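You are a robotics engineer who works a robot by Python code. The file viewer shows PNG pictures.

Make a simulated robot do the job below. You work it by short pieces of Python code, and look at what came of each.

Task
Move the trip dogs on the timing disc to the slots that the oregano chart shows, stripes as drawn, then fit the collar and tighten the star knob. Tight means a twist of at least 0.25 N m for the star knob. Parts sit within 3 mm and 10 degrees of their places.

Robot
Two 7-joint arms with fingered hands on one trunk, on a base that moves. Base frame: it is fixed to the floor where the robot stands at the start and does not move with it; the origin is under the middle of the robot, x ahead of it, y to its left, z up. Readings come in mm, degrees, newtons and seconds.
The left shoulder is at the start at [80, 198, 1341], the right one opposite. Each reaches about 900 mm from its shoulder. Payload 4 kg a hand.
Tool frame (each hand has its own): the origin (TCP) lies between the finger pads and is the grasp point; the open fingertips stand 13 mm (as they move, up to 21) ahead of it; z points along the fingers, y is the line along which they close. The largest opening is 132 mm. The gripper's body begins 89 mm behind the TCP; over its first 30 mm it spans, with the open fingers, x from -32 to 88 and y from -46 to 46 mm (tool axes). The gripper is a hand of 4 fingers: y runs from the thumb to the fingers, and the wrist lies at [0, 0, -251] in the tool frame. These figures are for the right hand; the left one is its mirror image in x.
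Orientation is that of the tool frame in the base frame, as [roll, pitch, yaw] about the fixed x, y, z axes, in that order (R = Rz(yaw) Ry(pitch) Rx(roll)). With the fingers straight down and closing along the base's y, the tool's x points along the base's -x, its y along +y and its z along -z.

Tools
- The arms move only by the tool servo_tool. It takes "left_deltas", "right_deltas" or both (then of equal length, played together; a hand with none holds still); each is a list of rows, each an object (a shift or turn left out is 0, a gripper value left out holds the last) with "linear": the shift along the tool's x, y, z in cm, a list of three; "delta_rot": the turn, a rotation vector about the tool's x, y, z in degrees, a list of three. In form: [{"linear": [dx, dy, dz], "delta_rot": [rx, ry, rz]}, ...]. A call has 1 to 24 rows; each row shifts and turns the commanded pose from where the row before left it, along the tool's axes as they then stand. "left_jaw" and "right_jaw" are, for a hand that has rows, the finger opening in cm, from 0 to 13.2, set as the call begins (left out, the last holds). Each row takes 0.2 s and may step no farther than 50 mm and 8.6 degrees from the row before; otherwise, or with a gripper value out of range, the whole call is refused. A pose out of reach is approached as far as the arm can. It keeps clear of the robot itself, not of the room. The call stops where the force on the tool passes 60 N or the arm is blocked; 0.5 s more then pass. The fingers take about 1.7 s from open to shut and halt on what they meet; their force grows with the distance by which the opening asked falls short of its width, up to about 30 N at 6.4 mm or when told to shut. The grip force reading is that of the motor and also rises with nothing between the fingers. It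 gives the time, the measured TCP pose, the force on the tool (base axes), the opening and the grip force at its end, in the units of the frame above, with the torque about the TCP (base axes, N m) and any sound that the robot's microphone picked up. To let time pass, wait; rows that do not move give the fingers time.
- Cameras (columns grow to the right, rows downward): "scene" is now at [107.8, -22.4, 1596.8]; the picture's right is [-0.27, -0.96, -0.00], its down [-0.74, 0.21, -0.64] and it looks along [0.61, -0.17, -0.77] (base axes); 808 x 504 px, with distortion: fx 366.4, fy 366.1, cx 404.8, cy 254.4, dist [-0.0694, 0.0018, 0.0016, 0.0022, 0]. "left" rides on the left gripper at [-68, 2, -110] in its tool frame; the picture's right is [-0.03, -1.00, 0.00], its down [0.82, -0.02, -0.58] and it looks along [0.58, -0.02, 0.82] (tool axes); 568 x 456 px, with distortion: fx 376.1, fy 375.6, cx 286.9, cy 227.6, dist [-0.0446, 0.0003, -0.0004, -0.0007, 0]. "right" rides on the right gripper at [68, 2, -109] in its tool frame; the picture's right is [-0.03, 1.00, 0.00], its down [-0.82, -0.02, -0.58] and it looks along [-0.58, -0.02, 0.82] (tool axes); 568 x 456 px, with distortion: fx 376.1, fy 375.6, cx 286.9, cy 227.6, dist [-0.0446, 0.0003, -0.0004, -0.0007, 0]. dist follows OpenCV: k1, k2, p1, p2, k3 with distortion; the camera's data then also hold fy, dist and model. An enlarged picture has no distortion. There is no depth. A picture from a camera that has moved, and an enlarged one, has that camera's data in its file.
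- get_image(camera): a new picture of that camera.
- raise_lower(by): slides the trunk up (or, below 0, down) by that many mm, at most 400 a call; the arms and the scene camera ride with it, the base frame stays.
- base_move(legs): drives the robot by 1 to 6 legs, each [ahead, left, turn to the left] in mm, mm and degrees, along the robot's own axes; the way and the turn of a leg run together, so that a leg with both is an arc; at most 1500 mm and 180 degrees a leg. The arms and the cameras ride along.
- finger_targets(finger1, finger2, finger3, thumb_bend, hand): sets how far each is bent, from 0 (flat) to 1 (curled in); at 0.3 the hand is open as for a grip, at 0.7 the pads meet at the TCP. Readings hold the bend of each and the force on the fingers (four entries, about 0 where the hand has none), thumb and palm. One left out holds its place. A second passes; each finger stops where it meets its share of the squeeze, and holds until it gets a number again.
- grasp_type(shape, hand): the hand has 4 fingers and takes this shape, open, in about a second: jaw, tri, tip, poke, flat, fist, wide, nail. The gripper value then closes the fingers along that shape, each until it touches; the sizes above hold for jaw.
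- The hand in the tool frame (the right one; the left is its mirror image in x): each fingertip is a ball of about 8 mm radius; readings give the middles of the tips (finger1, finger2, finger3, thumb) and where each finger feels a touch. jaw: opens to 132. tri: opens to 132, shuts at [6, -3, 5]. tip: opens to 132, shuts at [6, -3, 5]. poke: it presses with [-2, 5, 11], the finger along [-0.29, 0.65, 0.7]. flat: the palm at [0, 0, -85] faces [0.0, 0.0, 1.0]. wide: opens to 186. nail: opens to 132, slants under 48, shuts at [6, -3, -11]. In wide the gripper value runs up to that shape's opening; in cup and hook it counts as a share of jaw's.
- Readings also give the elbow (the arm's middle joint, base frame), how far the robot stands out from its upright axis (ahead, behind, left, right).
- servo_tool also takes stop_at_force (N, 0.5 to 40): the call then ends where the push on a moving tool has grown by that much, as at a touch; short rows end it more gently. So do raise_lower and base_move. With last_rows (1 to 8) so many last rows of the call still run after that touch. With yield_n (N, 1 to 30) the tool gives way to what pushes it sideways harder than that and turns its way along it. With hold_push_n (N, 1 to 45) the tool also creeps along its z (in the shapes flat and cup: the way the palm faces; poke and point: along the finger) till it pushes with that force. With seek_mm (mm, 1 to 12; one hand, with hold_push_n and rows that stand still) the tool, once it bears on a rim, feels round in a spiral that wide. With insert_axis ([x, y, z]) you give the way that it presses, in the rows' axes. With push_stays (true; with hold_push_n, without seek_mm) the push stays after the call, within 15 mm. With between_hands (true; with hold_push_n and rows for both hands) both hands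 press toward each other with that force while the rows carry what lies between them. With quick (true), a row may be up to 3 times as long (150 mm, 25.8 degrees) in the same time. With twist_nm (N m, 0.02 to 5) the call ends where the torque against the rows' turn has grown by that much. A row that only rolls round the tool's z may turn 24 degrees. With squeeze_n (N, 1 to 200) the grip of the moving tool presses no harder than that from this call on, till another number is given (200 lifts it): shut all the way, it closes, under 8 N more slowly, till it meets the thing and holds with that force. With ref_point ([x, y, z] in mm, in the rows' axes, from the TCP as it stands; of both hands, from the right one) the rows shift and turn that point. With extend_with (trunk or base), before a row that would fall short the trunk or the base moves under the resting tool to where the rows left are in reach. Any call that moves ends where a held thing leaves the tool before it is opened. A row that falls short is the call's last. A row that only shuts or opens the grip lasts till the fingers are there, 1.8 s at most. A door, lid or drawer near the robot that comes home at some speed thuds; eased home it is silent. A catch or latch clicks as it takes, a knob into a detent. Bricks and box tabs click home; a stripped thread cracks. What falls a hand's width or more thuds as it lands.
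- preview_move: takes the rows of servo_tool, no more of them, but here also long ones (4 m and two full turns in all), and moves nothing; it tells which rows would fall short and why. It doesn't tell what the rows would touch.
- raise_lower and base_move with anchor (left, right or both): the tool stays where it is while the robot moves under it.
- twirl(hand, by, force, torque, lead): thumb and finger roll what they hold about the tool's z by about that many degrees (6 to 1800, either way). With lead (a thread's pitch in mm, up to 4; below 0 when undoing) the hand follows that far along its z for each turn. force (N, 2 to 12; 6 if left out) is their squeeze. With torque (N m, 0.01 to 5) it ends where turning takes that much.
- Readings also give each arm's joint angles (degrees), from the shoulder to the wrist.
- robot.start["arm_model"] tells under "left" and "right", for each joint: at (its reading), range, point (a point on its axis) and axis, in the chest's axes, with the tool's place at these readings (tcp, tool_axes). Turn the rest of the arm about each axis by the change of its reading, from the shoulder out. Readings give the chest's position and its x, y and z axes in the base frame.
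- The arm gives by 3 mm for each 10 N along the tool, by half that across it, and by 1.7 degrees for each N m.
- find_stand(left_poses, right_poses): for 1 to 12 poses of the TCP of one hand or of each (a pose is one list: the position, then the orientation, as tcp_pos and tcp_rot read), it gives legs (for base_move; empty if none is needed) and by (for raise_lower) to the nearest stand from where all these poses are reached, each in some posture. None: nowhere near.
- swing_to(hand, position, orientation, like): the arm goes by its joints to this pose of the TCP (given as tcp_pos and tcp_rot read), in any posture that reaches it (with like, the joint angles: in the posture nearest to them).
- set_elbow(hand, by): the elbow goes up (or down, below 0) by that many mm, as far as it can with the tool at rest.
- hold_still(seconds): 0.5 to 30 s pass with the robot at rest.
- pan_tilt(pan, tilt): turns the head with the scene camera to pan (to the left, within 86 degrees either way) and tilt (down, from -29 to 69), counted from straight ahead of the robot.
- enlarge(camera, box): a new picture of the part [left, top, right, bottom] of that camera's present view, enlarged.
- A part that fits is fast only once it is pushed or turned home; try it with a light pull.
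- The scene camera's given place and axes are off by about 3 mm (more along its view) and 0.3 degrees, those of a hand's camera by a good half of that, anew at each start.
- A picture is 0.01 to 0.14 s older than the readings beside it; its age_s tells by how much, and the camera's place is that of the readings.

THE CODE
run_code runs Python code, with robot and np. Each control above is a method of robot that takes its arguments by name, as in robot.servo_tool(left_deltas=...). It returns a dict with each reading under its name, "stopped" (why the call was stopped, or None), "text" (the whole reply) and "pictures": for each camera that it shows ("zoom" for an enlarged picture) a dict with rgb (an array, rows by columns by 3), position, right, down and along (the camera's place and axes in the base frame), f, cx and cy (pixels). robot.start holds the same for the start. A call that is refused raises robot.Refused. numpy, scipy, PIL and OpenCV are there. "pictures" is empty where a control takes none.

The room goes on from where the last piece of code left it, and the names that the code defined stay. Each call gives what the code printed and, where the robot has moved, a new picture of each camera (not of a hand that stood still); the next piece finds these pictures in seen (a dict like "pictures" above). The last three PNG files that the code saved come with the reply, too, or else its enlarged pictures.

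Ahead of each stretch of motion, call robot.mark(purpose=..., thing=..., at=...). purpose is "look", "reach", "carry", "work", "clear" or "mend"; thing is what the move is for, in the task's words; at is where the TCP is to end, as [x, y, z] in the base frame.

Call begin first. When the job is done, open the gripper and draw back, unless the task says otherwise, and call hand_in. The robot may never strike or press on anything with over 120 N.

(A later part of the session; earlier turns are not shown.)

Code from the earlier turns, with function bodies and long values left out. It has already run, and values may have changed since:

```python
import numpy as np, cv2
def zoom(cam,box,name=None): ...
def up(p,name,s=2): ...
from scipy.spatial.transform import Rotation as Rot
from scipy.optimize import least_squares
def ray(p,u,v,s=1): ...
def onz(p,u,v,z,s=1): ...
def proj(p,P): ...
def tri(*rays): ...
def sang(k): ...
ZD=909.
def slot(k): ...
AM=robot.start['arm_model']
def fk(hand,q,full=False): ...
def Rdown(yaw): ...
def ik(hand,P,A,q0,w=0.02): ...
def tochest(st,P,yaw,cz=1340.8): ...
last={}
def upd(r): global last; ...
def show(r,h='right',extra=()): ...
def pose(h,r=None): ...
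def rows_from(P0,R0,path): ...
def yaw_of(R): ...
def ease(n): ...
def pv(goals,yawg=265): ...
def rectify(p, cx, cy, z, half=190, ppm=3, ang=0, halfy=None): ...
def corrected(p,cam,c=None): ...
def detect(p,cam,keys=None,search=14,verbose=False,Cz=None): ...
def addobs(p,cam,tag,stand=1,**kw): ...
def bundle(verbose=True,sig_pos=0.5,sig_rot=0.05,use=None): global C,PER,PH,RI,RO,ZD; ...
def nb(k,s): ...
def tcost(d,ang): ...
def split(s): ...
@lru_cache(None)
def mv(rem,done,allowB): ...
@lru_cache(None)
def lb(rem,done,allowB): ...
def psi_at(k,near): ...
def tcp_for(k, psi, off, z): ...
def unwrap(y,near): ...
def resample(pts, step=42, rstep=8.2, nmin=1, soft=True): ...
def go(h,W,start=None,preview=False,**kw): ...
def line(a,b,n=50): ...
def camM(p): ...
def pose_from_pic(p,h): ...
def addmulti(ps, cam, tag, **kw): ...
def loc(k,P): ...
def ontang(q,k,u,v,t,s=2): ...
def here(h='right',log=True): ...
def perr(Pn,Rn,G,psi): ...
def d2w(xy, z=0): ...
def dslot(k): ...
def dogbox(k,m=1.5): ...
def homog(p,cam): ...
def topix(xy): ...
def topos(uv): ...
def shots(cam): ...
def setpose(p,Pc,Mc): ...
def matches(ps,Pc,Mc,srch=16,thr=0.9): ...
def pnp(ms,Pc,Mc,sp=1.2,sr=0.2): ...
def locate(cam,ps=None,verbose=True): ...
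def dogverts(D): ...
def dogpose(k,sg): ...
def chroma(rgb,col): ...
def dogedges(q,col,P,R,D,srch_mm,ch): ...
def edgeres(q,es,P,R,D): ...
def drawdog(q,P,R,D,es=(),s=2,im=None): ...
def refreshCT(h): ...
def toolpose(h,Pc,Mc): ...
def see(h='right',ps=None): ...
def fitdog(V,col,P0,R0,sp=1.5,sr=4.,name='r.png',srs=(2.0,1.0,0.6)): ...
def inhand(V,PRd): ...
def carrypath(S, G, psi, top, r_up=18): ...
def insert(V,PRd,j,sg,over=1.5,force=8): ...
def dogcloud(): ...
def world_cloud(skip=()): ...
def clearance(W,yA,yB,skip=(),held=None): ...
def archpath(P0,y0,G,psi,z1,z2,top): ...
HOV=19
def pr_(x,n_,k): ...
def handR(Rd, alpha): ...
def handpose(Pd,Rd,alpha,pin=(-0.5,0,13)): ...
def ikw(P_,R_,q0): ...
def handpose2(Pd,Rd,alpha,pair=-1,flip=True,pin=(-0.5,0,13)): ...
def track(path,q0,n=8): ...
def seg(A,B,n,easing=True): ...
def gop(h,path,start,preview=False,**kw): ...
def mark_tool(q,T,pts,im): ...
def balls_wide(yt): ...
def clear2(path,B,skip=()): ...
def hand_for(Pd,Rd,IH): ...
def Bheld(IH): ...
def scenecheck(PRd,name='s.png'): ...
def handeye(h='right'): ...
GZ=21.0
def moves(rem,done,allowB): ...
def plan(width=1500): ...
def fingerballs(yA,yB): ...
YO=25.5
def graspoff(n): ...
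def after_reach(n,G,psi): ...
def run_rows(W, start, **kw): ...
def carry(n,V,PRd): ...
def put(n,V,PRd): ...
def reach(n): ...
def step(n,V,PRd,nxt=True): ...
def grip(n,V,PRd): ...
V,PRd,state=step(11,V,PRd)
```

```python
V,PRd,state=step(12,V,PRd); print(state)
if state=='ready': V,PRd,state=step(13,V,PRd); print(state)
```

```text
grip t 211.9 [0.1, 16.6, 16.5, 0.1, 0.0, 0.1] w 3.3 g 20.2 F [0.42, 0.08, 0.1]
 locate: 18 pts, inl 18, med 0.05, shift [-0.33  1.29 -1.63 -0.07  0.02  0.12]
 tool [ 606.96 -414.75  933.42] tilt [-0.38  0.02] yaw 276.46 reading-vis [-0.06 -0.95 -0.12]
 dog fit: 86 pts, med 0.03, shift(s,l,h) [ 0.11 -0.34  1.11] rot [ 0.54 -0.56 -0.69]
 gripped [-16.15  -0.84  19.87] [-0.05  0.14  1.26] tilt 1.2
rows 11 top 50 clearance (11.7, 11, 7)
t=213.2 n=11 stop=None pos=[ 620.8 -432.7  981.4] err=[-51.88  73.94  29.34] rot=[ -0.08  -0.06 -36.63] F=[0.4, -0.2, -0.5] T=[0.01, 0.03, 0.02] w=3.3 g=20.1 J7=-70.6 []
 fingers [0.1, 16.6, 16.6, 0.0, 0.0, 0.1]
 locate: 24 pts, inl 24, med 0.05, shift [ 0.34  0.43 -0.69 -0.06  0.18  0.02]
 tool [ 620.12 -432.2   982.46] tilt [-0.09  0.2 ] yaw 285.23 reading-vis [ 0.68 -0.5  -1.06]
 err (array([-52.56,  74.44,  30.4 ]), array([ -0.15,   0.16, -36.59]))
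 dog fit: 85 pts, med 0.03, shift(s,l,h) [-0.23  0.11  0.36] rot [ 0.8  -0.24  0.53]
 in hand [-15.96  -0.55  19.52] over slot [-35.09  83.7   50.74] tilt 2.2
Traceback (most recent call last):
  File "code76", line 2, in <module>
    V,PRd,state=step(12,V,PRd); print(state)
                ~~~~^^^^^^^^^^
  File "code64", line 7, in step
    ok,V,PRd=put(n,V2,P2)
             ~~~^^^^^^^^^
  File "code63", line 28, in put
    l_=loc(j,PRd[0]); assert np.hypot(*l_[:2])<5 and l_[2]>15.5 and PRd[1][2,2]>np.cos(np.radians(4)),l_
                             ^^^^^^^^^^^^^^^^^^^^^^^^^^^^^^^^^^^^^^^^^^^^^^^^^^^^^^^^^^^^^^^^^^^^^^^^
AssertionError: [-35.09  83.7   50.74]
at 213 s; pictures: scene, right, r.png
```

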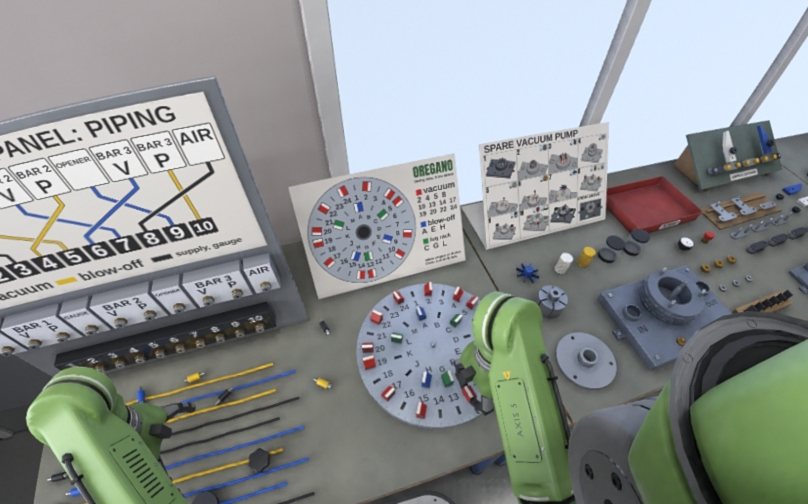

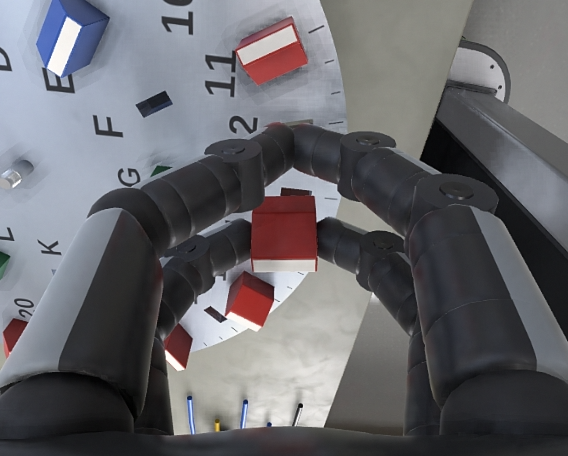

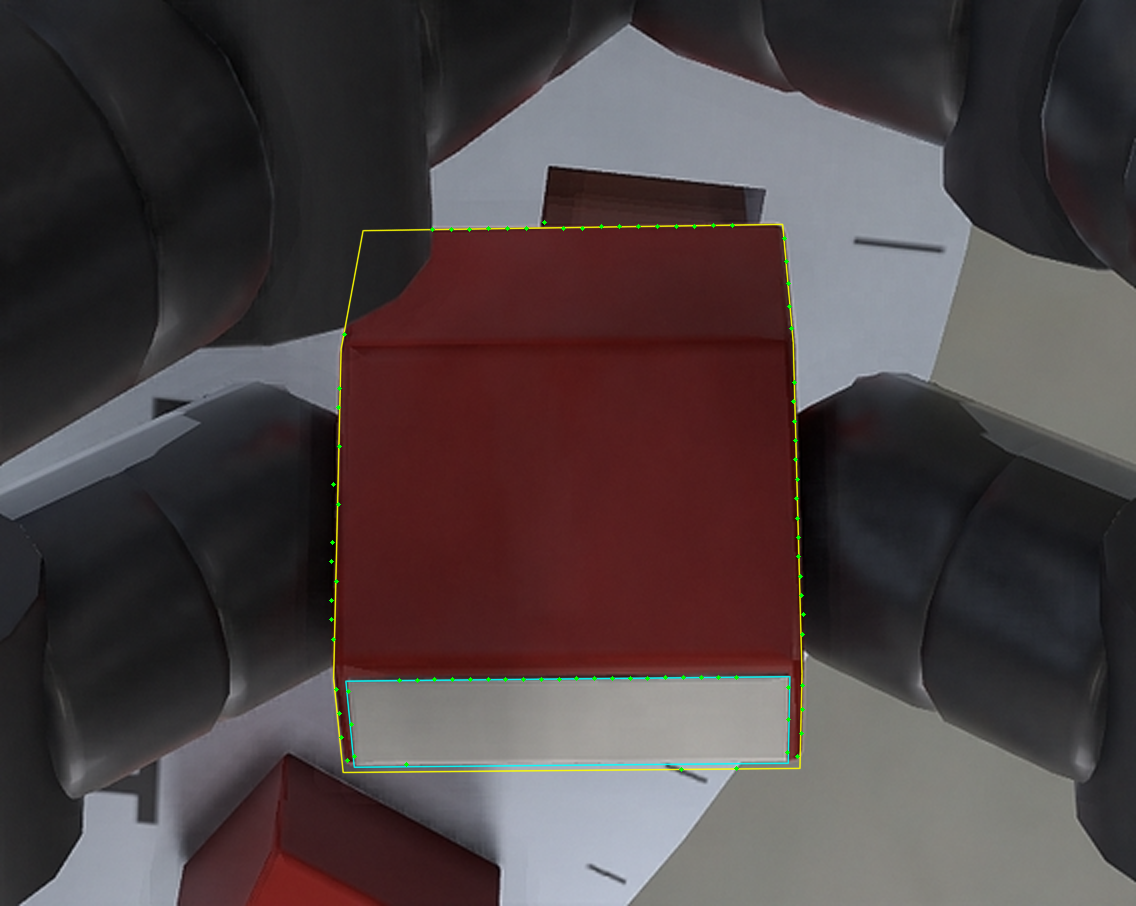

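```python
print('\n'.join(l for l in last['text'].split('\n') if not l.startswith('left_'))); print([k for k in last if not k.startswith(('left','right'))])
```

```text
t: 213.2
right_tcp_pos: [620.8, -432.7, 981.4]
right_tcp_rot: [180.0, -0.1, -74.8]
right_force: [0.4, -0.2, -0.5]
right_ft_torque: [0.01, 0.03, 0.02]
right_width: 3.3
right_grasp_force: 20.1
right_shape: tip
right_bend: [0.71, 0.66, 0.64, 0.7]
right_finger forces: [0.1, 16.6, 16.6, 0.0, 0.0, 0.1]
right_fingertips: [[17.8, 7.4, 4.9], [-17.8, 14.7, 4.8], [-17.9, -18.1, 3.3], [18.5, -3.6, 5.0]]
right_touch: [-, [-18.5, 10.8, 3.8], [-18.1, -13.0, 3.6], -]
right_joint angles: [6.0, -56.8, 64.8, 101.1, 125.5, 140.5, -70.6]
right_elbow: [320.8, -427.4, 1166.2]
right hand out of reach, approached as far as the arm can: row 5 (row 5: the arm would meet the robot's body; short by 17.0 mm and 7.0 degrees)
right joints allow a turn about the tool's z of: [260.0, -20.0]
trunk travel left (down, up): [-825.0, 15.0]
robot x, y, heading: [301.7, -239.4, 5.2]
stands out: [415.0, 275.0, 427.0, 316.0]
chest position: [304.3, -238.8, 1420.0]
chest axes: [[0.9962, 0.0873, -0.001], [-0.0873, 0.9962, -0.0001], [0.001, 0.0002, 1.0]]
head pan, tilt: [-15.7, 50.4]
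['stopped', 'text', 't', 'trunk travel left (down, up)', 'robot x, y, heading', 'stands out', 'chest position', 'chest axes', 'head pan, tilt', 'pictures']
at 213 s; pictures: none, as the robot has not moved
```

```python
V=see(); IH=(np.array([-15.96,-0.55,19.52]),handR(np.eye(3),0)); 
Pd0,Rd0=dogpose(13,1); Rh0=Rdown(psi_at(13,277)); IH=(np.array([-15.96,-0.55,19.52]),Rh0.T@Rd0)
PRd=fitdog(V,'r',V['T'][0]+V['T'][1]@IH[0],V['T'][1]@IH[1]); IH=inhand(V,PRd)
T=V['T']; psi=psi_at(10,322); z0=ZD+IH[0][2]; G=tcp_for(10,psi,IH[0][:2],z0+HOV+1); y0=unwrap(yaw_of(T[1]),285)
cands={}
for bul in (0,20,35):
    pts=[]
    for u in np.linspace(0,1,60):
        p=T[0][:2]+(G[:2]-T[0][:2])*u+np.array([1,0.3])*bul*np.sin(np.pi*u)
        pts.append([*p,T[0][2]+(z0+40-T[0][2])*u**3,y0+(psi-y0)*u])
    pts.append([*G,psi]); W=resample(pts,step=18); cands[bul]=W
    print(bul,len(W),clearance(np.vstack([[*T[0],y0],W]),5,17,held=IH),go('right',np.vstack([W,[[*G[:2],z0,psi]]]),start=T,preview=True).split('\n')[0])
```

```text
locate: 24 pts, inl 24, med 0.05, shift [ 0.33  0.43 -0.7  -0.06  0.18  0.02]
 tool [ 620.12 -432.2   982.46] tilt [-0.09  0.2 ] yaw 285.23 reading-vis [ 0.68 -0.5  -1.06]
 dog fit: 89 pts, med 0.03, shift(s,l,h) [-0.48 -0.22  0.09] rot [ 1.31 -1.95  0.53]
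0 8 (8.6, 11, 4) every row is in reach
20 8 (11.1, 11, 4) every row is in reach
35 9 (15.7, 11, 8) every row is in reach
at 213 s; pictures: scene, r.png
```

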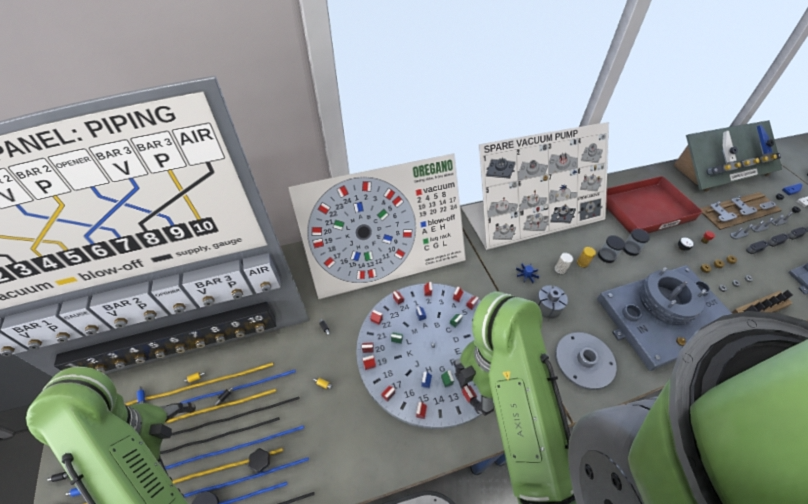

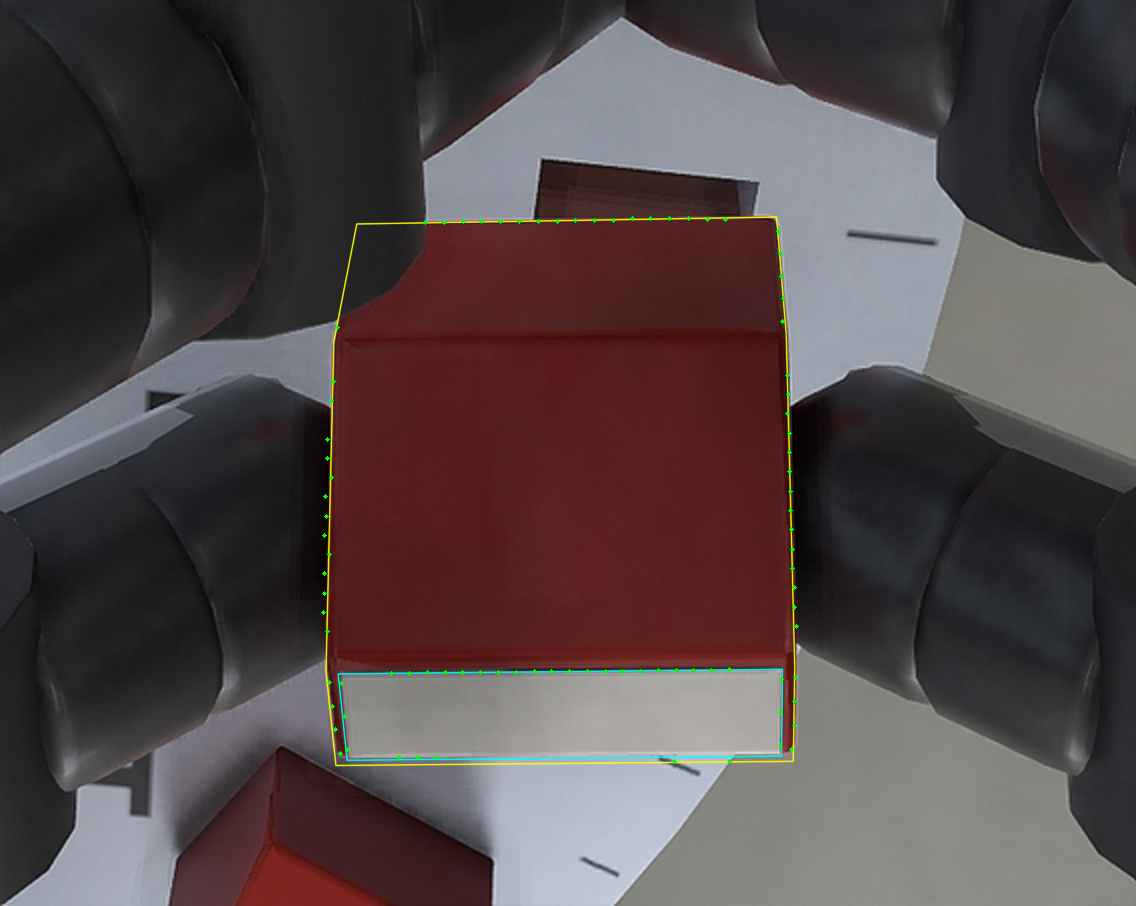

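```python
robot.mark(purpose='carry',thing='trip dog from slot 13 to slot 10',at=G.tolist())
r=go('right',cands[20],start=T); print([l for l in r['text'].split('\n') if 'reach' in l or 'allow' in l],r['right_joint angles'])
V=see(); print(' err',perr(*V['T'],G,psi))
PRd=fitdog(V,'r',V['T'][0]+V['T'][1]@IH[0],V['T'][1]@IH[1]); l_=loc(10,PRd[0]); print(l_,np.degrees(np.arccos(PRd[1][2,2])))
if np.hypot(*l_[:2])<4:
    ok,V,PRd=put(12,V,PRd); print(ok)
```

```text
t=213.7 n=8 stop=None pos=[ 621.7 -433.9  982.3] err=[-51.03  72.3   30.7 ] rot=[ -0.14   0.03 -36.03] F=[0.9, 0.7, -0.1] T=[0.01, 0.02, -0.02] w=3.3 g=20.1 J7=-72.6 []
["right hand out of reach, approached as far as the arm can: row 1 (row 1: the arm would meet the robot's body; short by 8.0 mm and 2.0 degrees)", "right joints allow a turn about the tool's z of: [260.0, -10.0]"] [6.2, -55.7, 64.2, 101.5, 124.1, 142.3, -72.6]
 locate: 24 pts, inl 24, med 0.04, shift [ 0.7   1.38  0.05 -0.06  0.16  0.15]
 tool [ 621.59 -433.05  982.91] tilt [-0.17  0.2 ] yaw 285.73 reading-vis [ 0.11 -0.85 -0.61]
 err (array([-51.14,  73.16,  31.31]), array([ -0.23,   0.14, -36.1 ]))
 dog fit: 84 pts, med 0.03, shift(s,l,h) [ 0.03  0.   -0.03] rot [-0.08  0.01 -0.02]
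[-35.14  82.11  51.25] 2.345137305121293
at 214 s; pictures: scene, r.png
```

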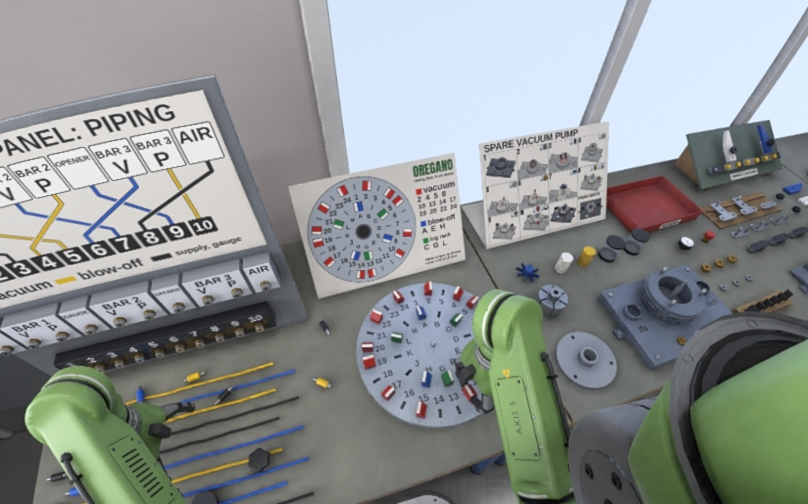

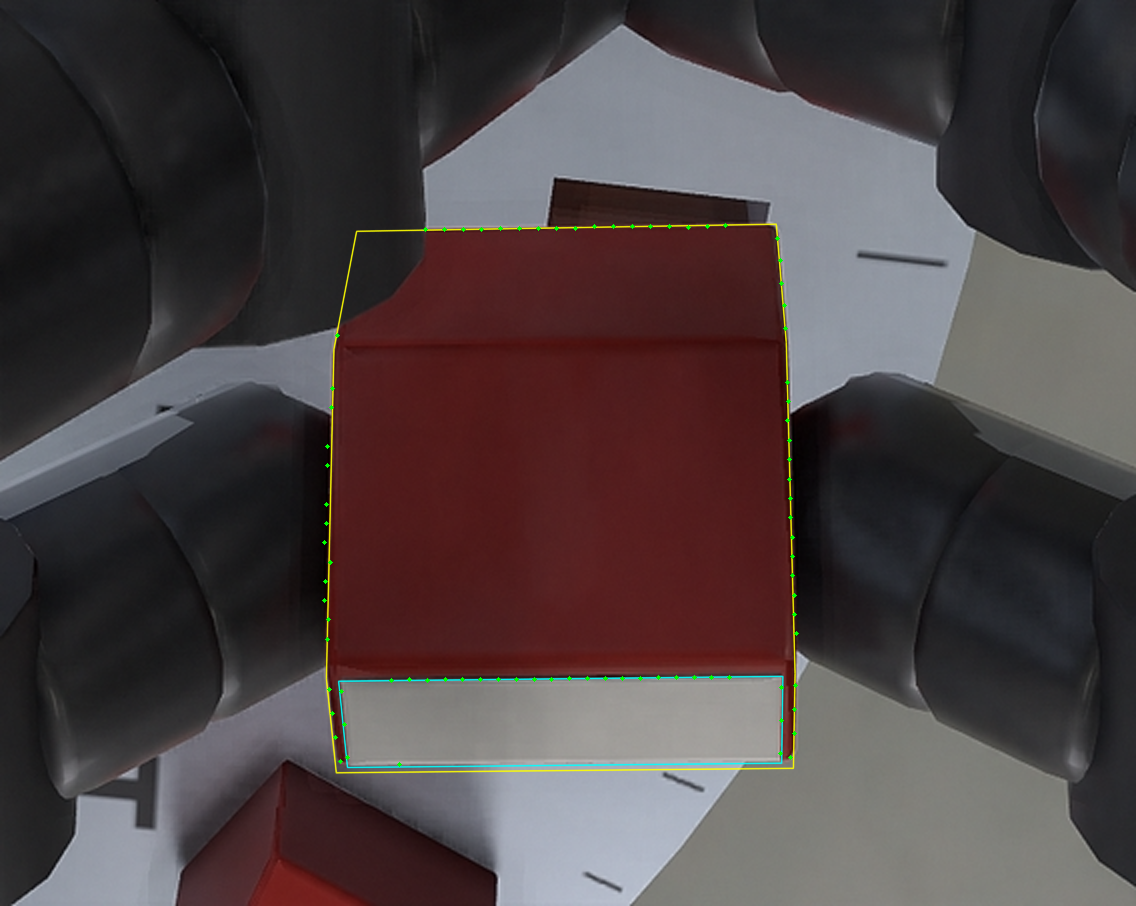

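```python
q0=np.array(last['right_joint angles']); Pq,Aq=fk('right',q0); Rz=Rot.from_euler('z',5,degrees=True).as_matrix(); ch=np.array(last['chest position'])
def family(Pq,Aq,q0):
    for j3 in (30,40,50,60,65,70,75,80,85,90,94):
        rg=np.array(AM['right']['range']); idx=[0,1,3,4,5,6]
        def f(x):
            q=np.insert(x,2,j3); p,a=fk('right',q); return np.r_[p-Pq,Rot.from_matrix(a@Aq.T).as_rotvec()*300]
        s=least_squares(f,np.clip(q0[idx],rg[idx,0]+.1,rg[idx,1]-.1),bounds=(rg[idx,0],rg[idx,1])); q=np.insert(s.x,2,j3); pts=fk('right',q,True)[2]
        print(q.round(0),round(np.linalg.norm(s.fun),1),'J3 pt',(Rz@pts[2]+ch).round(0),'elbow',(Rz@pts[3]+ch).round(0),'J5',(Rz@pts[4]+ch).round(0))
family(Pq,Aq,q0); print(last['right_elbow'])
```

```text
[  6. -34.  30. 123. 105. 164. -91.] 9.4 J3 pt [ 304. -425. 1281.] elbow [ 328. -426. 1111.] J5 [ 431. -428. 1128.]
[  6. -39.  40. 117. 105. 164. -91.] 1.2 J3 pt [ 292. -425. 1290.] elbow [ 332. -426. 1123.] J5 [ 435. -428. 1137.]
[  6. -45.  50. 111. 114. 155. -83.] 0.0 J3 pt [ 278. -425. 1303.] elbow [ 328. -426. 1138.] J5 [ 431. -428. 1148.]
[  6. -53.  60. 104. 121. 146. -75.] 0.0 J3 pt [ 264. -425. 1318.] elbow [ 322. -426. 1157.] J5 [ 426. -428. 1159.]
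[  6. -56.  65. 101. 125. 142. -72.] 0.0 J3 pt [ 258. -425. 1327.] elbow [ 319. -426. 1167.] J5 [ 424. -428. 1166.]
[  6. -60.  70.  98. 128. 138. -69.] 0.0 J3 pt [ 252. -424. 1336.] elbow [ 317. -426. 1177.] J5 [ 421. -428. 1173.]
[  6. -64.  75.  94. 130. 134. -66.] 0.0 J3 pt [ 247. -424. 1346.] elbow [ 315. -426. 1189.] J5 [ 419. -428. 1180.]
[  6. -66.  80.  90. 132. 132. -65.] 4.8 J3 pt [ 244. -424. 1352.] elbow [ 320. -426. 1198.] J5 [ 424. -428. 1187.]
[  6. -66.  85.  84. 131. 132. -65.] 15.5 J3 pt [ 244. -424. 1352.] elbow [ 333. -426. 1205.] J5 [ 437. -428. 1192.]
[  6. -66.  90.  77. 132. 131. -65.] 25.7 J3 pt [ 244. -424. 1352.] elbow [ 346. -426. 1213.] J5 [ 449. -429. 1197.]
[  6. -66.  94.  72. 132. 131. -64.] 33.3 J3 pt [ 244. -424. 1352.] elbow [ 355. -427. 1221.] J5 [ 458. -429. 1202.]
[321.4, -427.8, 1163.2]
at 214 s; pictures: none, as the robot has not moved
```

```python
IH=inhand(V,PRd)
robot.mark(purpose='carry',thing='trip dog from slot 13 to slot 10',at=G.tolist())
r=upd(robot.base_move(legs=[[-55,0,0]],anchor='right')); show(r,extra=('finger forces','joint angles','robot x, y, heading')); print(r['left_tcp_pos'],[l for l in r['text'].split('\n') if not l.startswith(('left_','right_'))])
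V=see()
```

```text
t 215.3 stop None right [620.6, -434.5, 981.9] [179.9, -0.1, -74.2] F [0.4, 0.4, -0.4] T [0.0, 0.0, 0.02] w 3.3 g 19.9
    finger forces [0.0, 16.6, 16.7, 0.1, 0.1, 0.0]
    joint angles [4.9, -44.8, 66.7, 89.2, 122.2, 144.8, -73.2]
    robot x, y, heading [249.9, -243.3, 5.1]
[546.6, 116.0, 986.4] ['t: 215.3', 'trunk travel left (down, up): [-828.0, 12.0]', 'robot x, y, heading: [249.9, -243.3, 5.1]', 'stands out: [414.0, 275.0, 427.0, 317.0]', 'chest position: [247.3, -244.0, 1418.5]', 'chest axes: [[0.9962, 0.0872, 0.0007], [-0.0872, 0.9962, -0.0001], [-0.0007, 0.0001, 1.0]]', 'head pan, tilt: [-15.7, 50.4]']
 locate: 25 pts, inl 25, med 0.06, shift [ 0.44  0.74 -1.43 -0.11  0.13  0.04]
 tool [ 620.15 -432.93  983.07] tilt [-0.15  0.22] yaw 285.69 reading-vis [ 0.45 -1.57 -1.17]
at 215 s; pictures: scene, left, 598_zoom.png, 599_zoom.png, 600_zoom.png
```

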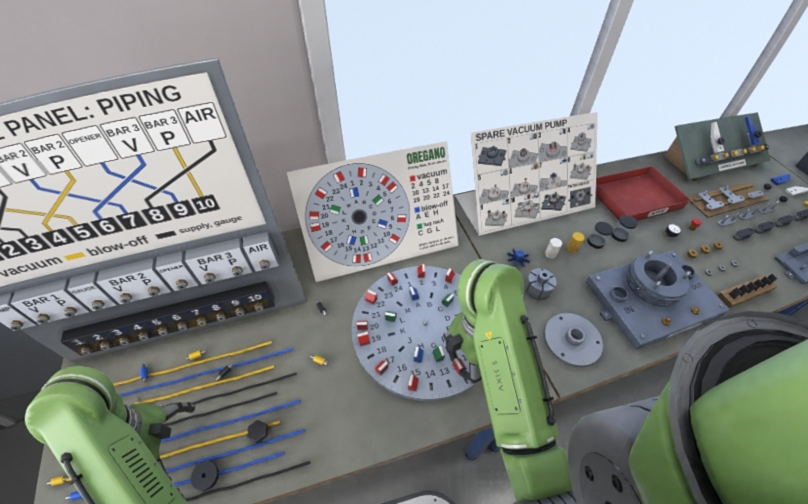

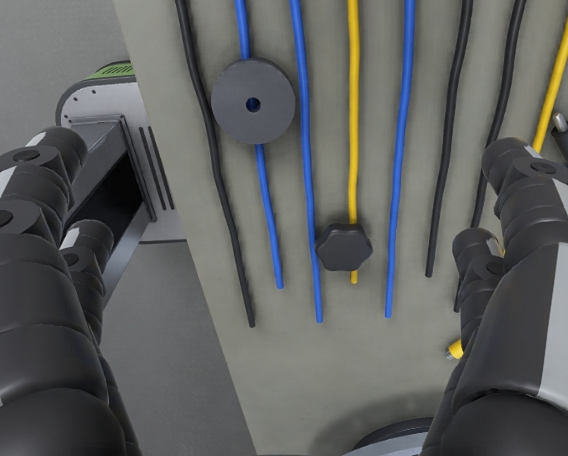

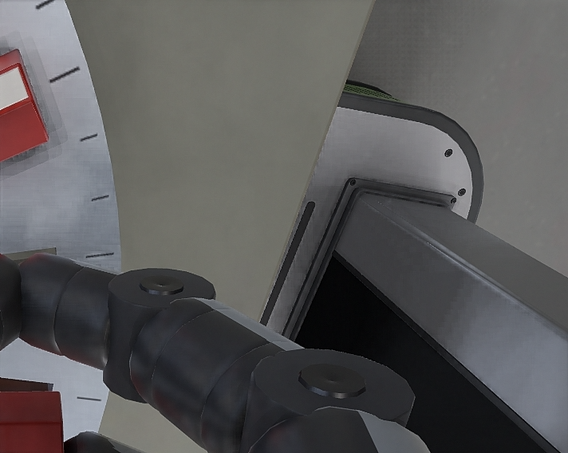

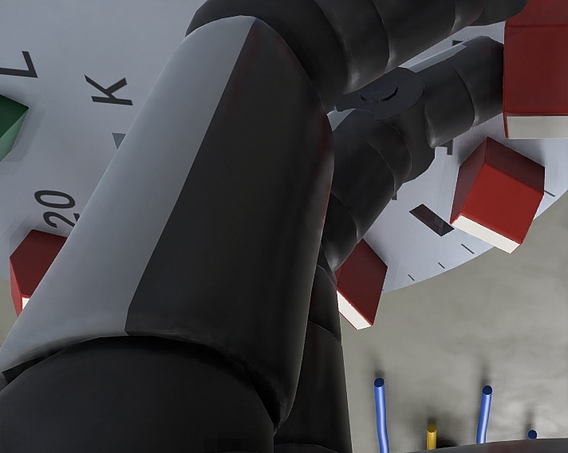

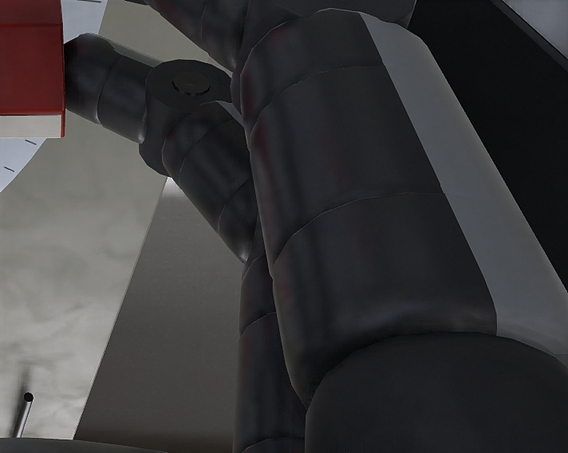

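```python
T=V['T']; y0=unwrap(yaw_of(T[1]),285); pts=[]
for u in np.linspace(0,1,60):
    p=T[0][:2]+(G[:2]-T[0][:2])*u+np.array([1,0.3])*8*np.sin(np.pi*u)
    pts.append([*p,T[0][2]+(z0+41-T[0][2])*u**3,y0+(psi-y0)*u])
pts.append([*G,psi]); W=resample(pts,step=18); print(clearance(np.vstack([[*T[0],y0],W]),5,17,held=IH))
r=go('right',W,start=T); print([l for l in r['text'].split('\n') if 'reach' in l or 'allow' in l],r['right_joint angles'])
V=see(); print(' err',perr(*V['T'],G,psi))
PRd=fitdog(V,'r',V['T'][0]+V['T'][1]@IH[0],V['T'][1]@IH[1]); l_=loc(10,PRd[0]); print(l_,np.degrees(np.arccos(PRd[1][2,2])))
if np.hypot(*l_[:2])<4:
    ok,V,PRd=put(12,V,PRd); print(ok)
    if ok: V,PRd=reach(13)
```

```text
(9.9, 11, 4)
t=217.9 n=8 stop=None pos=[ 673.9 -506.9  950.9] err=[ 1.17 -0.7  -0.7 ] rot=[ 0.02 -0.14  0.07] F=[0.6, -0.9, 0.2] T=[-0.01, -0.01, -0.02] w=3.3 g=20.2 J7=-115.5 []
["right joints allow a turn about the tool's z of: [310.0, -60.0]"] [17.6, -32.1, 64.9, 74.2, 129.1, 135.7, -115.5]
 locate: 17 pts, inl 16, med 0.08, shift [ 0.04 -0.48 -1.    0.12  0.05 -0.04]
 tool [ 674.44 -505.62  950.47] tilt [ 0.08 -0.2 ] yaw 322.04 reading-vis [-0.54 -1.28  0.43]
 err (array([ 1.71,  0.59, -1.13]), array([ 0.08, -0.2 ,  0.22]))
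 dog fit: 104 pts, med 0.04, shift(s,l,h) [ 0.15 -0.03 -0.28] rot [-0.23  0.1  -0.18]
[-1.61 -0.86 18.54] 1.9004677846500022
t=219.4 n=5 stop=None pos=[ 672.6 -508.9  931.7] err=[-0.29 -2.44  0.59] rot=[-0.09  0.2  -0.22] F=[-1.0, -0.1, 1.1] T=[0.0, -0.01, 0.0] w=3.3 g=20.3 J7=-112.7 []
 locate: 12 pts, inl 12, med 0.12, shift [ 0.1  -0.3  -0.06  0.08  0.02 -0.06]
 tool [ 672.91 -506.62  931.7 ] tilt [0.12 0.19] yaw 321.33 reading-vis [-0.31 -2.28 -0.  ]
 dog fit: 106 pts, med 0.04, shift(s,l,h) [0.09 0.07 0.09] rot [-0.54  1.29 -0.17]
 seated at [-0.05 -0.37 -0.06] tilt 0.9 F [-1.0, -0.1, 1.1]
True
rows 8 clearance (3.1, 10, 1)
t=222.1 n=8 stop=stopped in row 7 (right hand): the arm was blocked (arm near the robot's body); the commanded pose is now the measured one pos=[ 647.8 -480.7  968.9] err=[ 23.43 -26.19  35.72] rot=[-0.38 -0.32  6.77] F=[0.6, 0.4, -0.1] T=[0.01, 0.01, 0.01] w=36.2 g=0.1 J7=-110.5 []
 fingers [0.1, 0.0, 0.1, 0.0, 0.0, 0.1]
 locate: 20 pts, inl 20, med 0.05, shift [ 0.39 -0.21 -0.76  0.2   0.09  0.13]
 tool [ 647.83 -479.2   969.13] tilt [-0.04 -0.23] yaw 313.65 reading-vis [-0.03 -1.5  -0.23]
 err (array([ 23.47, -24.69,  35.95]), array([-0.05, -0.22,  6.82]))
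 dog fit: 120 pts, med 0.03, shift(s,l,h) [ 0.22  0.08 -0.13] rot [ 0.37  0.56 -0.19]
 dog in tool [-17.17   2.86  57.01]
at 222 s; pictures: scene, right, g.png, r.png
```

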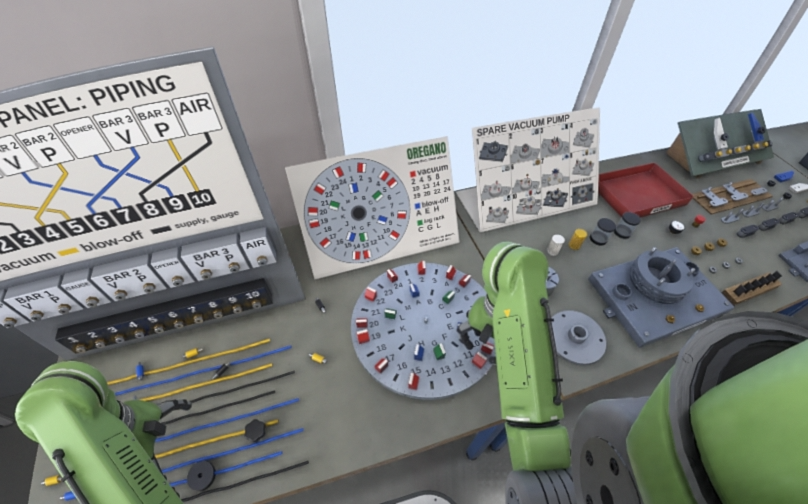

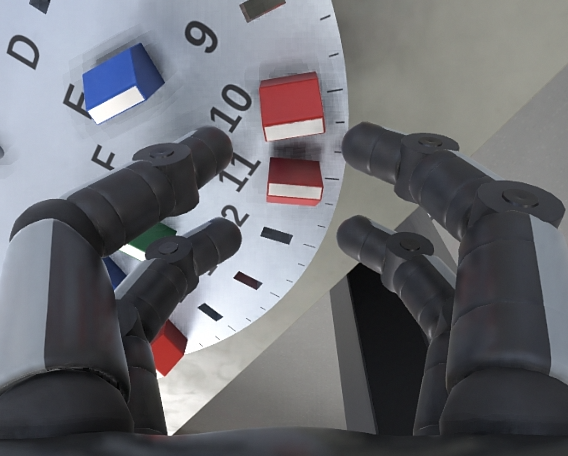

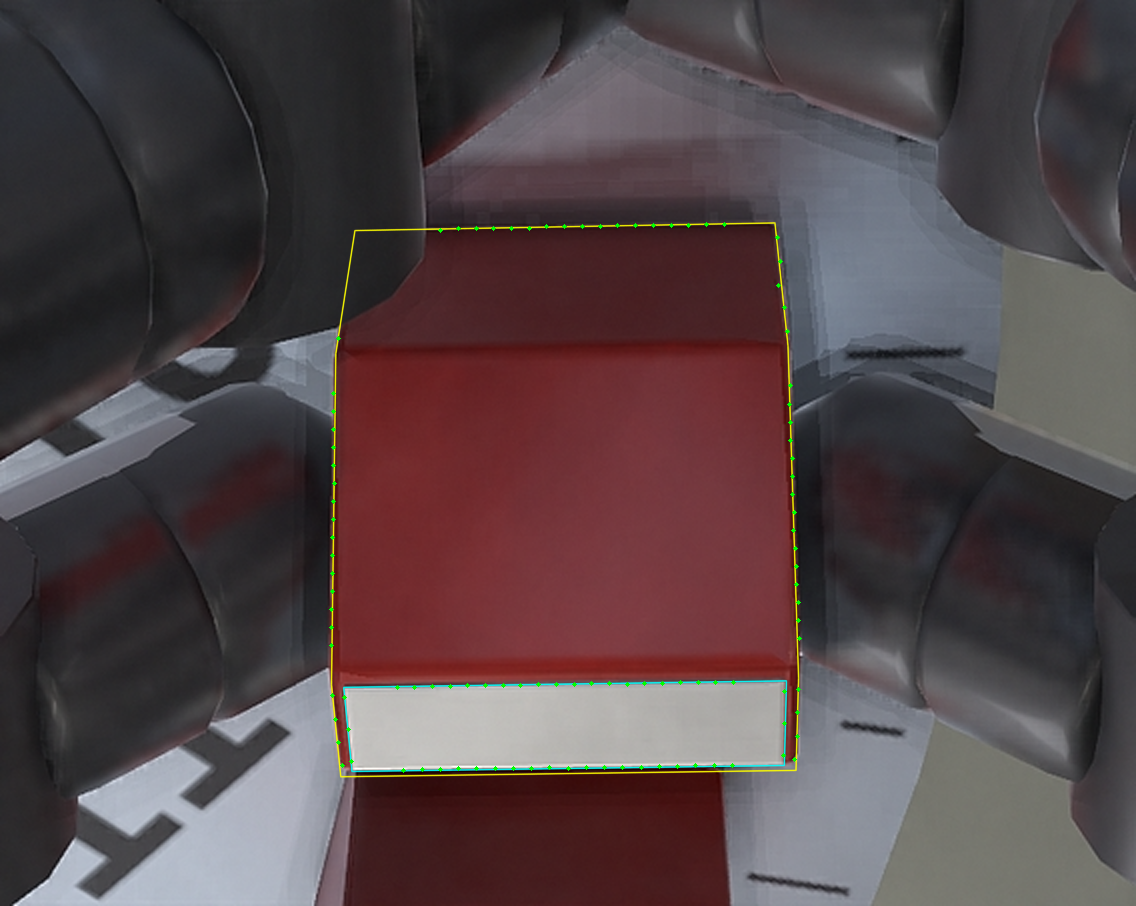

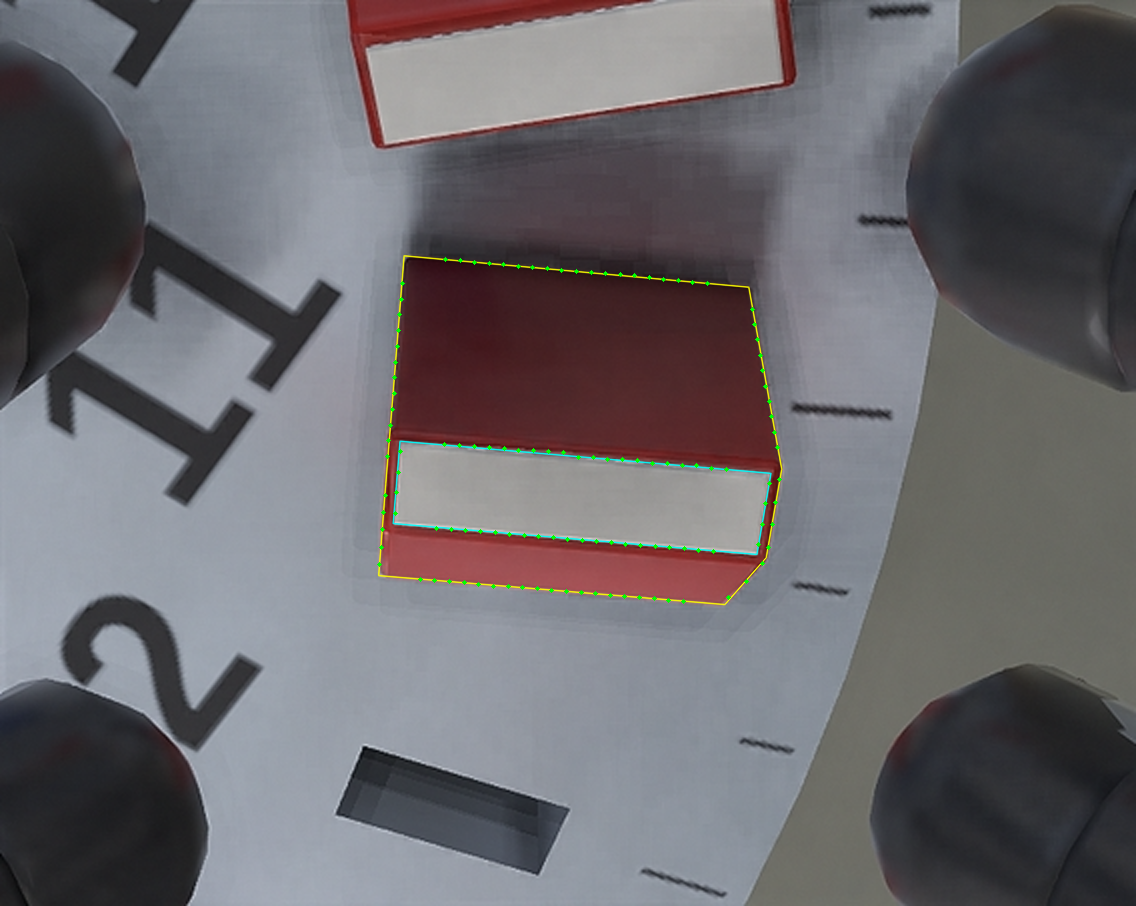

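```python
print([l for l in last['text'].split('\n') if 'allow' in l or 'joint angles' in l or 'elbow' in l or 'chest p' in l])
q0=np.array(last['right_joint angles']); Pq,Aq=fk('right',q0); ch=np.array(last['chest position']); family(Pq,Aq,q0)
```

```text
['left_joint angles: [28.5, -37.9, 60.6, 94.5, 109.4, 160.2, -104.4]', 'left_elbow: [305.1, -42.6, 1132.4]', 'right_joint angles: [13.6, -38.4, 66.1, 84.3, 121.6, 145.5, -110.5]', 'right_elbow: [350.7, -435.9, 1142.1]', "right joints allow a turn about the tool's z of: [290.0, -10.0]", 'chest position: [253.2, -243.8, 1404.3]']
[  14.  -19.   30.  109.  105.  164. -127.] 14.6 J3 pt [ 293. -425. 1246.] elbow [ 360. -435. 1088.] J5 [ 461. -450. 1107.]
[  14.  -24.   40.  103.  105.  164. -127.] 6.0 J3 pt [ 281. -423. 1251.] elbow [ 362. -435. 1100.] J5 [ 464. -450. 1117.]
[  14.  -29.   50.   96.  110.  160. -123.] 0.0 J3 pt [ 268. -421. 1257.] elbow [ 362. -435. 1114.] J5 [ 464. -450. 1127.]
[  14.  -35.   60.   89.  118.  150. -115.] 0.0 J3 pt [ 253. -418. 1266.] elbow [ 356. -434. 1130.] J5 [ 459. -450. 1138.]
[  14.  -38.   65.   85.  121.  146. -111.] 0.0 J3 pt [ 245. -417. 1272.] elbow [ 354. -434. 1139.] J5 [ 456. -449. 1143.]
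[  14.  -41.   70.   81.  124.  142. -108.] 0.0 J3 pt [ 239. -416. 1277.] elbow [ 351. -433. 1149.] J5 [ 454. -449. 1150.]
[  14.  -44.   75.   77.  127.  139. -105.] 0.0 J3 pt [ 232. -415. 1283.] elbow [ 349. -433. 1159.] J5 [ 452. -449. 1156.]
[  14.  -47.   80.   74.  129.  135. -103.] 0.0 J3 pt [ 226. -414. 1290.] elbow [ 347. -433. 1169.] J5 [ 449. -448. 1163.]
[  14.  -50.   85.   69.  132.  131. -100.] 0.0 J3 pt [ 220. -413. 1296.] elbow [ 345. -432. 1180.] J5 [ 447. -448. 1170.]
[ 14. -53.  90.  65. 134. 128. -98.] 0.0 J3 pt [ 215. -413. 1303.] elbow [ 344. -432. 1191.] J5 [ 446. -448. 1178.]
[ 14. -55.  94.  62. 136. 125. -96.] 0.0 J3 pt [ 211. -412. 1309.] elbow [ 343. -432. 1201.] J5 [ 444. -447. 1184.]
at 222 s; pictures: none, as the robot has not moved
```

```python
psi,off=graspoff(13); G=tcp_for(11,psi,off,ZD+GZ)
robot.mark(purpose='reach',thing='trip dog in slot 11',at=G.tolist())
r=upd(robot.set_elbow(hand='right',by=38)); print([l for l in r['text'].split('\n') if not l.startswith('left_')])
V=see(); T=V['T']; y0=unwrap(yaw_of(T[1]),psi); pts=[]
for u in np.linspace(0,1,40): pts.append([*(T[0][:2]+(G[:2]-T[0][:2])*u),T[0][2]+(ZD+48-T[0][2])*u**3,y0+(psi-y0)*u])
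pts.append([*G,psi]); W=resample(pts,step=18); cl=clearance(np.vstack([[*T[0],y0],W]),YO,YO); t=go('right',W,start=T,preview=True).split('\n')[0]; print(cl,t)
if cl[0]>2 and t.startswith('every') and r['right_joint angles'][5]<139:
    r=go('right',W,start=T); print(r['right_joint angles'],[l for l in r['text'].split('\n') if 'reach' in l or 'allow' in l])
    V,PRd=after_reach(13,G,psi)
```

```text
['t: 222.7', 'right_tcp_pos: [646.1, -480.2, 969.4]', 'right_tcp_rot: [-180.0, -0.5, -46.4]', 'right_force: [0.2, -0.2, 0.9]', 'right_ft_torque: [-0.02, -0.03, 0.01]', 'right_width: 36.2', 'right_grasp_force: 0.1', 'right_shape: tip', 'right_bend: [0.59, 0.59, 0.59, 0.59]', 'right_finger forces: [0.0, 0.0, 0.0, 0.0, 0.1, 0.0]', 'right_fingertips: [[18.6, 26.3, 5.3], [-17.6, 26.4, 5.2], [-18.2, -26.6, 5.8], [18.6, -26.6, 5.0]]', 'right_joint angles: [13.6, -39.0, 66.9, 83.2, 122.9, 143.8, -109.1]', 'right_elbow: [348.5, -436.5, 1144.9]', 'right hand out of reach, approached as far as the arm can: row 1', 'trunk travel left (down, up): [-813.0, 27.0]', 'robot x, y, heading: [250.2, -243.3, 5.1]', 'stands out: [444.0, 275.0, 427.0, 351.0]', 'chest position: [250.6, -242.3, 1406.6]', 'chest axes: [[0.9962, 0.0873, -0.0009], [-0.0873, 0.9962, -0.0001], [0.0009, 0.0002, 1.0]]', 'head pan, tilt: [-15.7, 50.4]', 'stops so far: 1']
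 locate: 21 pts, inl 21, med 0.06, shift [ 0.53  0.41 -2.45  0.21  0.12  0.03]
 tool [ 646.98 -479.04  968.79] tilt [-0.03 -0.17] yaw 313.64 reading-vis [-0.88 -1.16  0.61]
(4.5, 11, 3) every row is in reach
at 223 s; pictures: scene, 624_zoom.png, 625_zoom.png, 626_zoom.png
```

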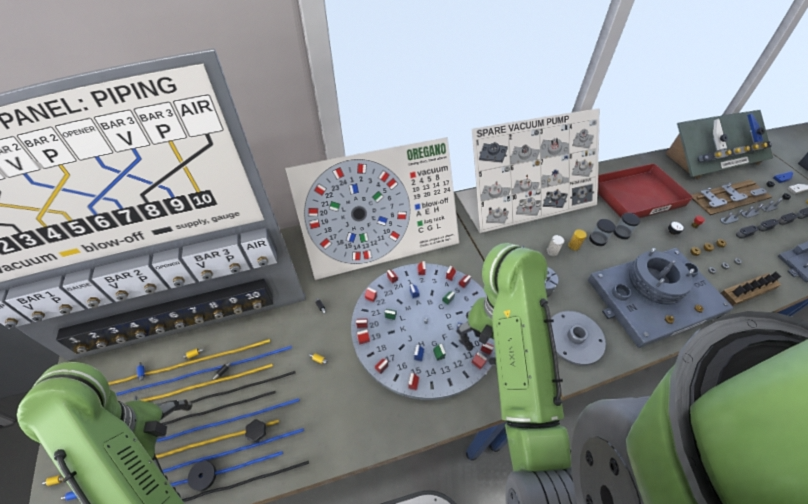

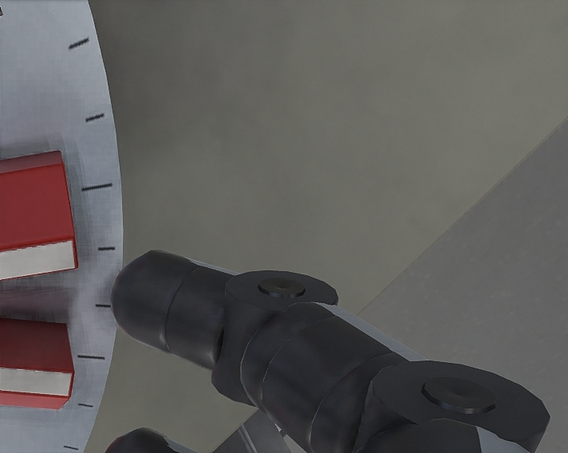

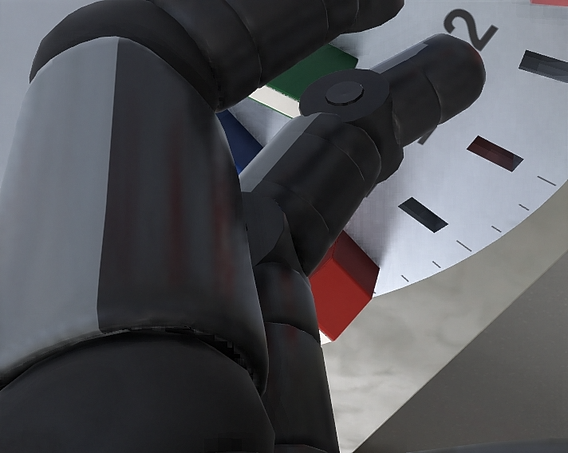

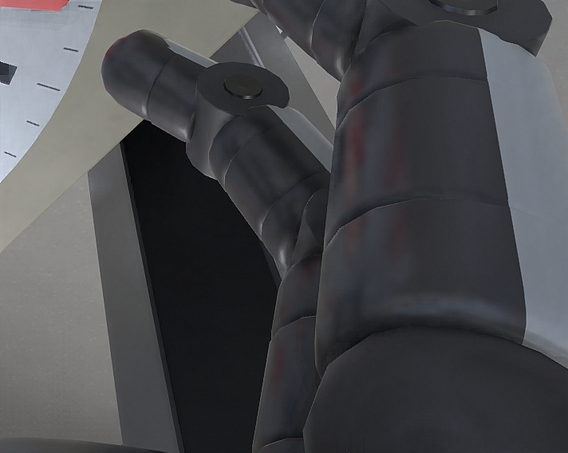

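```python
r=upd(robot.set_elbow(hand='right',by=-25)); print([l for l in r['text'].split('\n') if 'reach' in l or 'allow' in l or l.startswith(('right_joint','right_elbow','right_tcp','chest p'))])
V=see(); T=V['T']; y0=unwrap(yaw_of(T[1]),psi); pts=[]
for u in np.linspace(0,1,40): pts.append([*(T[0][:2]+(G[:2]-T[0][:2])*u),T[0][2]+(ZD+48-T[0][2])*u**3,y0+(psi-y0)*u])
pts.append([*G,psi]); W=resample(pts,step=18); cl=clearance(np.vstack([[*T[0],y0],W]),YO,YO); t=go('right',W,start=T,preview=True).split('\n')[0]; print(cl,t)
if cl[0]>2 and t.startswith('every') and r['right_elbow'][2]<1132:
    r=go('right',W,start=T); print(r['right_joint angles'],[l for l in r['text'].split('\n') if 'reach' in l or 'allow' in l])
    V,PRd=after_reach(13,G,psi)
```

```text
['right_tcp_pos: [647.4, -479.2, 969.6]', 'right_tcp_rot: [-180.0, -0.6, -46.4]', 'right_joint angles: [13.6, -36.3, 63.5, 87.3, 116.7, 151.4, -115.3]', 'right_elbow: [356.5, -434.4, 1127.1]', 'chest position: [250.2, -245.1, 1396.1]']
 locate: 20 pts, inl 20, med 0.04, shift [-0.05 -0.11 -0.58  0.19  0.15  0.03]
 tool [ 647.49 -479.18  969.47] tilt [-0.03 -0.28] yaw 313.65 reading-vis [-0.09 -0.02  0.13]
(4.5, 11, 3) every row is in reach
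t=225.1 n=5 stop=None pos=[ 625.2 -455.8  932.9] err=[ 0.83 -1.29 -0.28] rot=[-0.38 -0.16  0.17] F=[0.2, 0.0, -0.5] T=[-0.01, -0.01, -0.01] w=36.2 g=0.1 J7=-97.5 []
[9.2, -36.9, 52.7, 94.9, 123.4, 142.9, -97.5] ["right joints allow a turn about the tool's z of: [280.0, -40.0]"]
 locate: 10 pts, inl 10, med 0.04, shift [ 0.53  1.1  -1.07  0.02  0.2   0.02]
 tool [ 624.71 -454.47  933.64] tilt [-0.36 -0.06] yaw 306.99 reading-vis [ 0.49 -1.33 -0.74]
 err (array([0.34, 0.04, 0.46]), array([-0.36, -0.06,  0.17]))
 dog fit: 122 pts, med 0.03, shift(s,l,h) [ 0.22 -0.01  0.01] rot [-0.03  0.21  0.02]
 dog in tool [17.08  1.21 21.55]
at 225 s; pictures: scene, right, r.png
```

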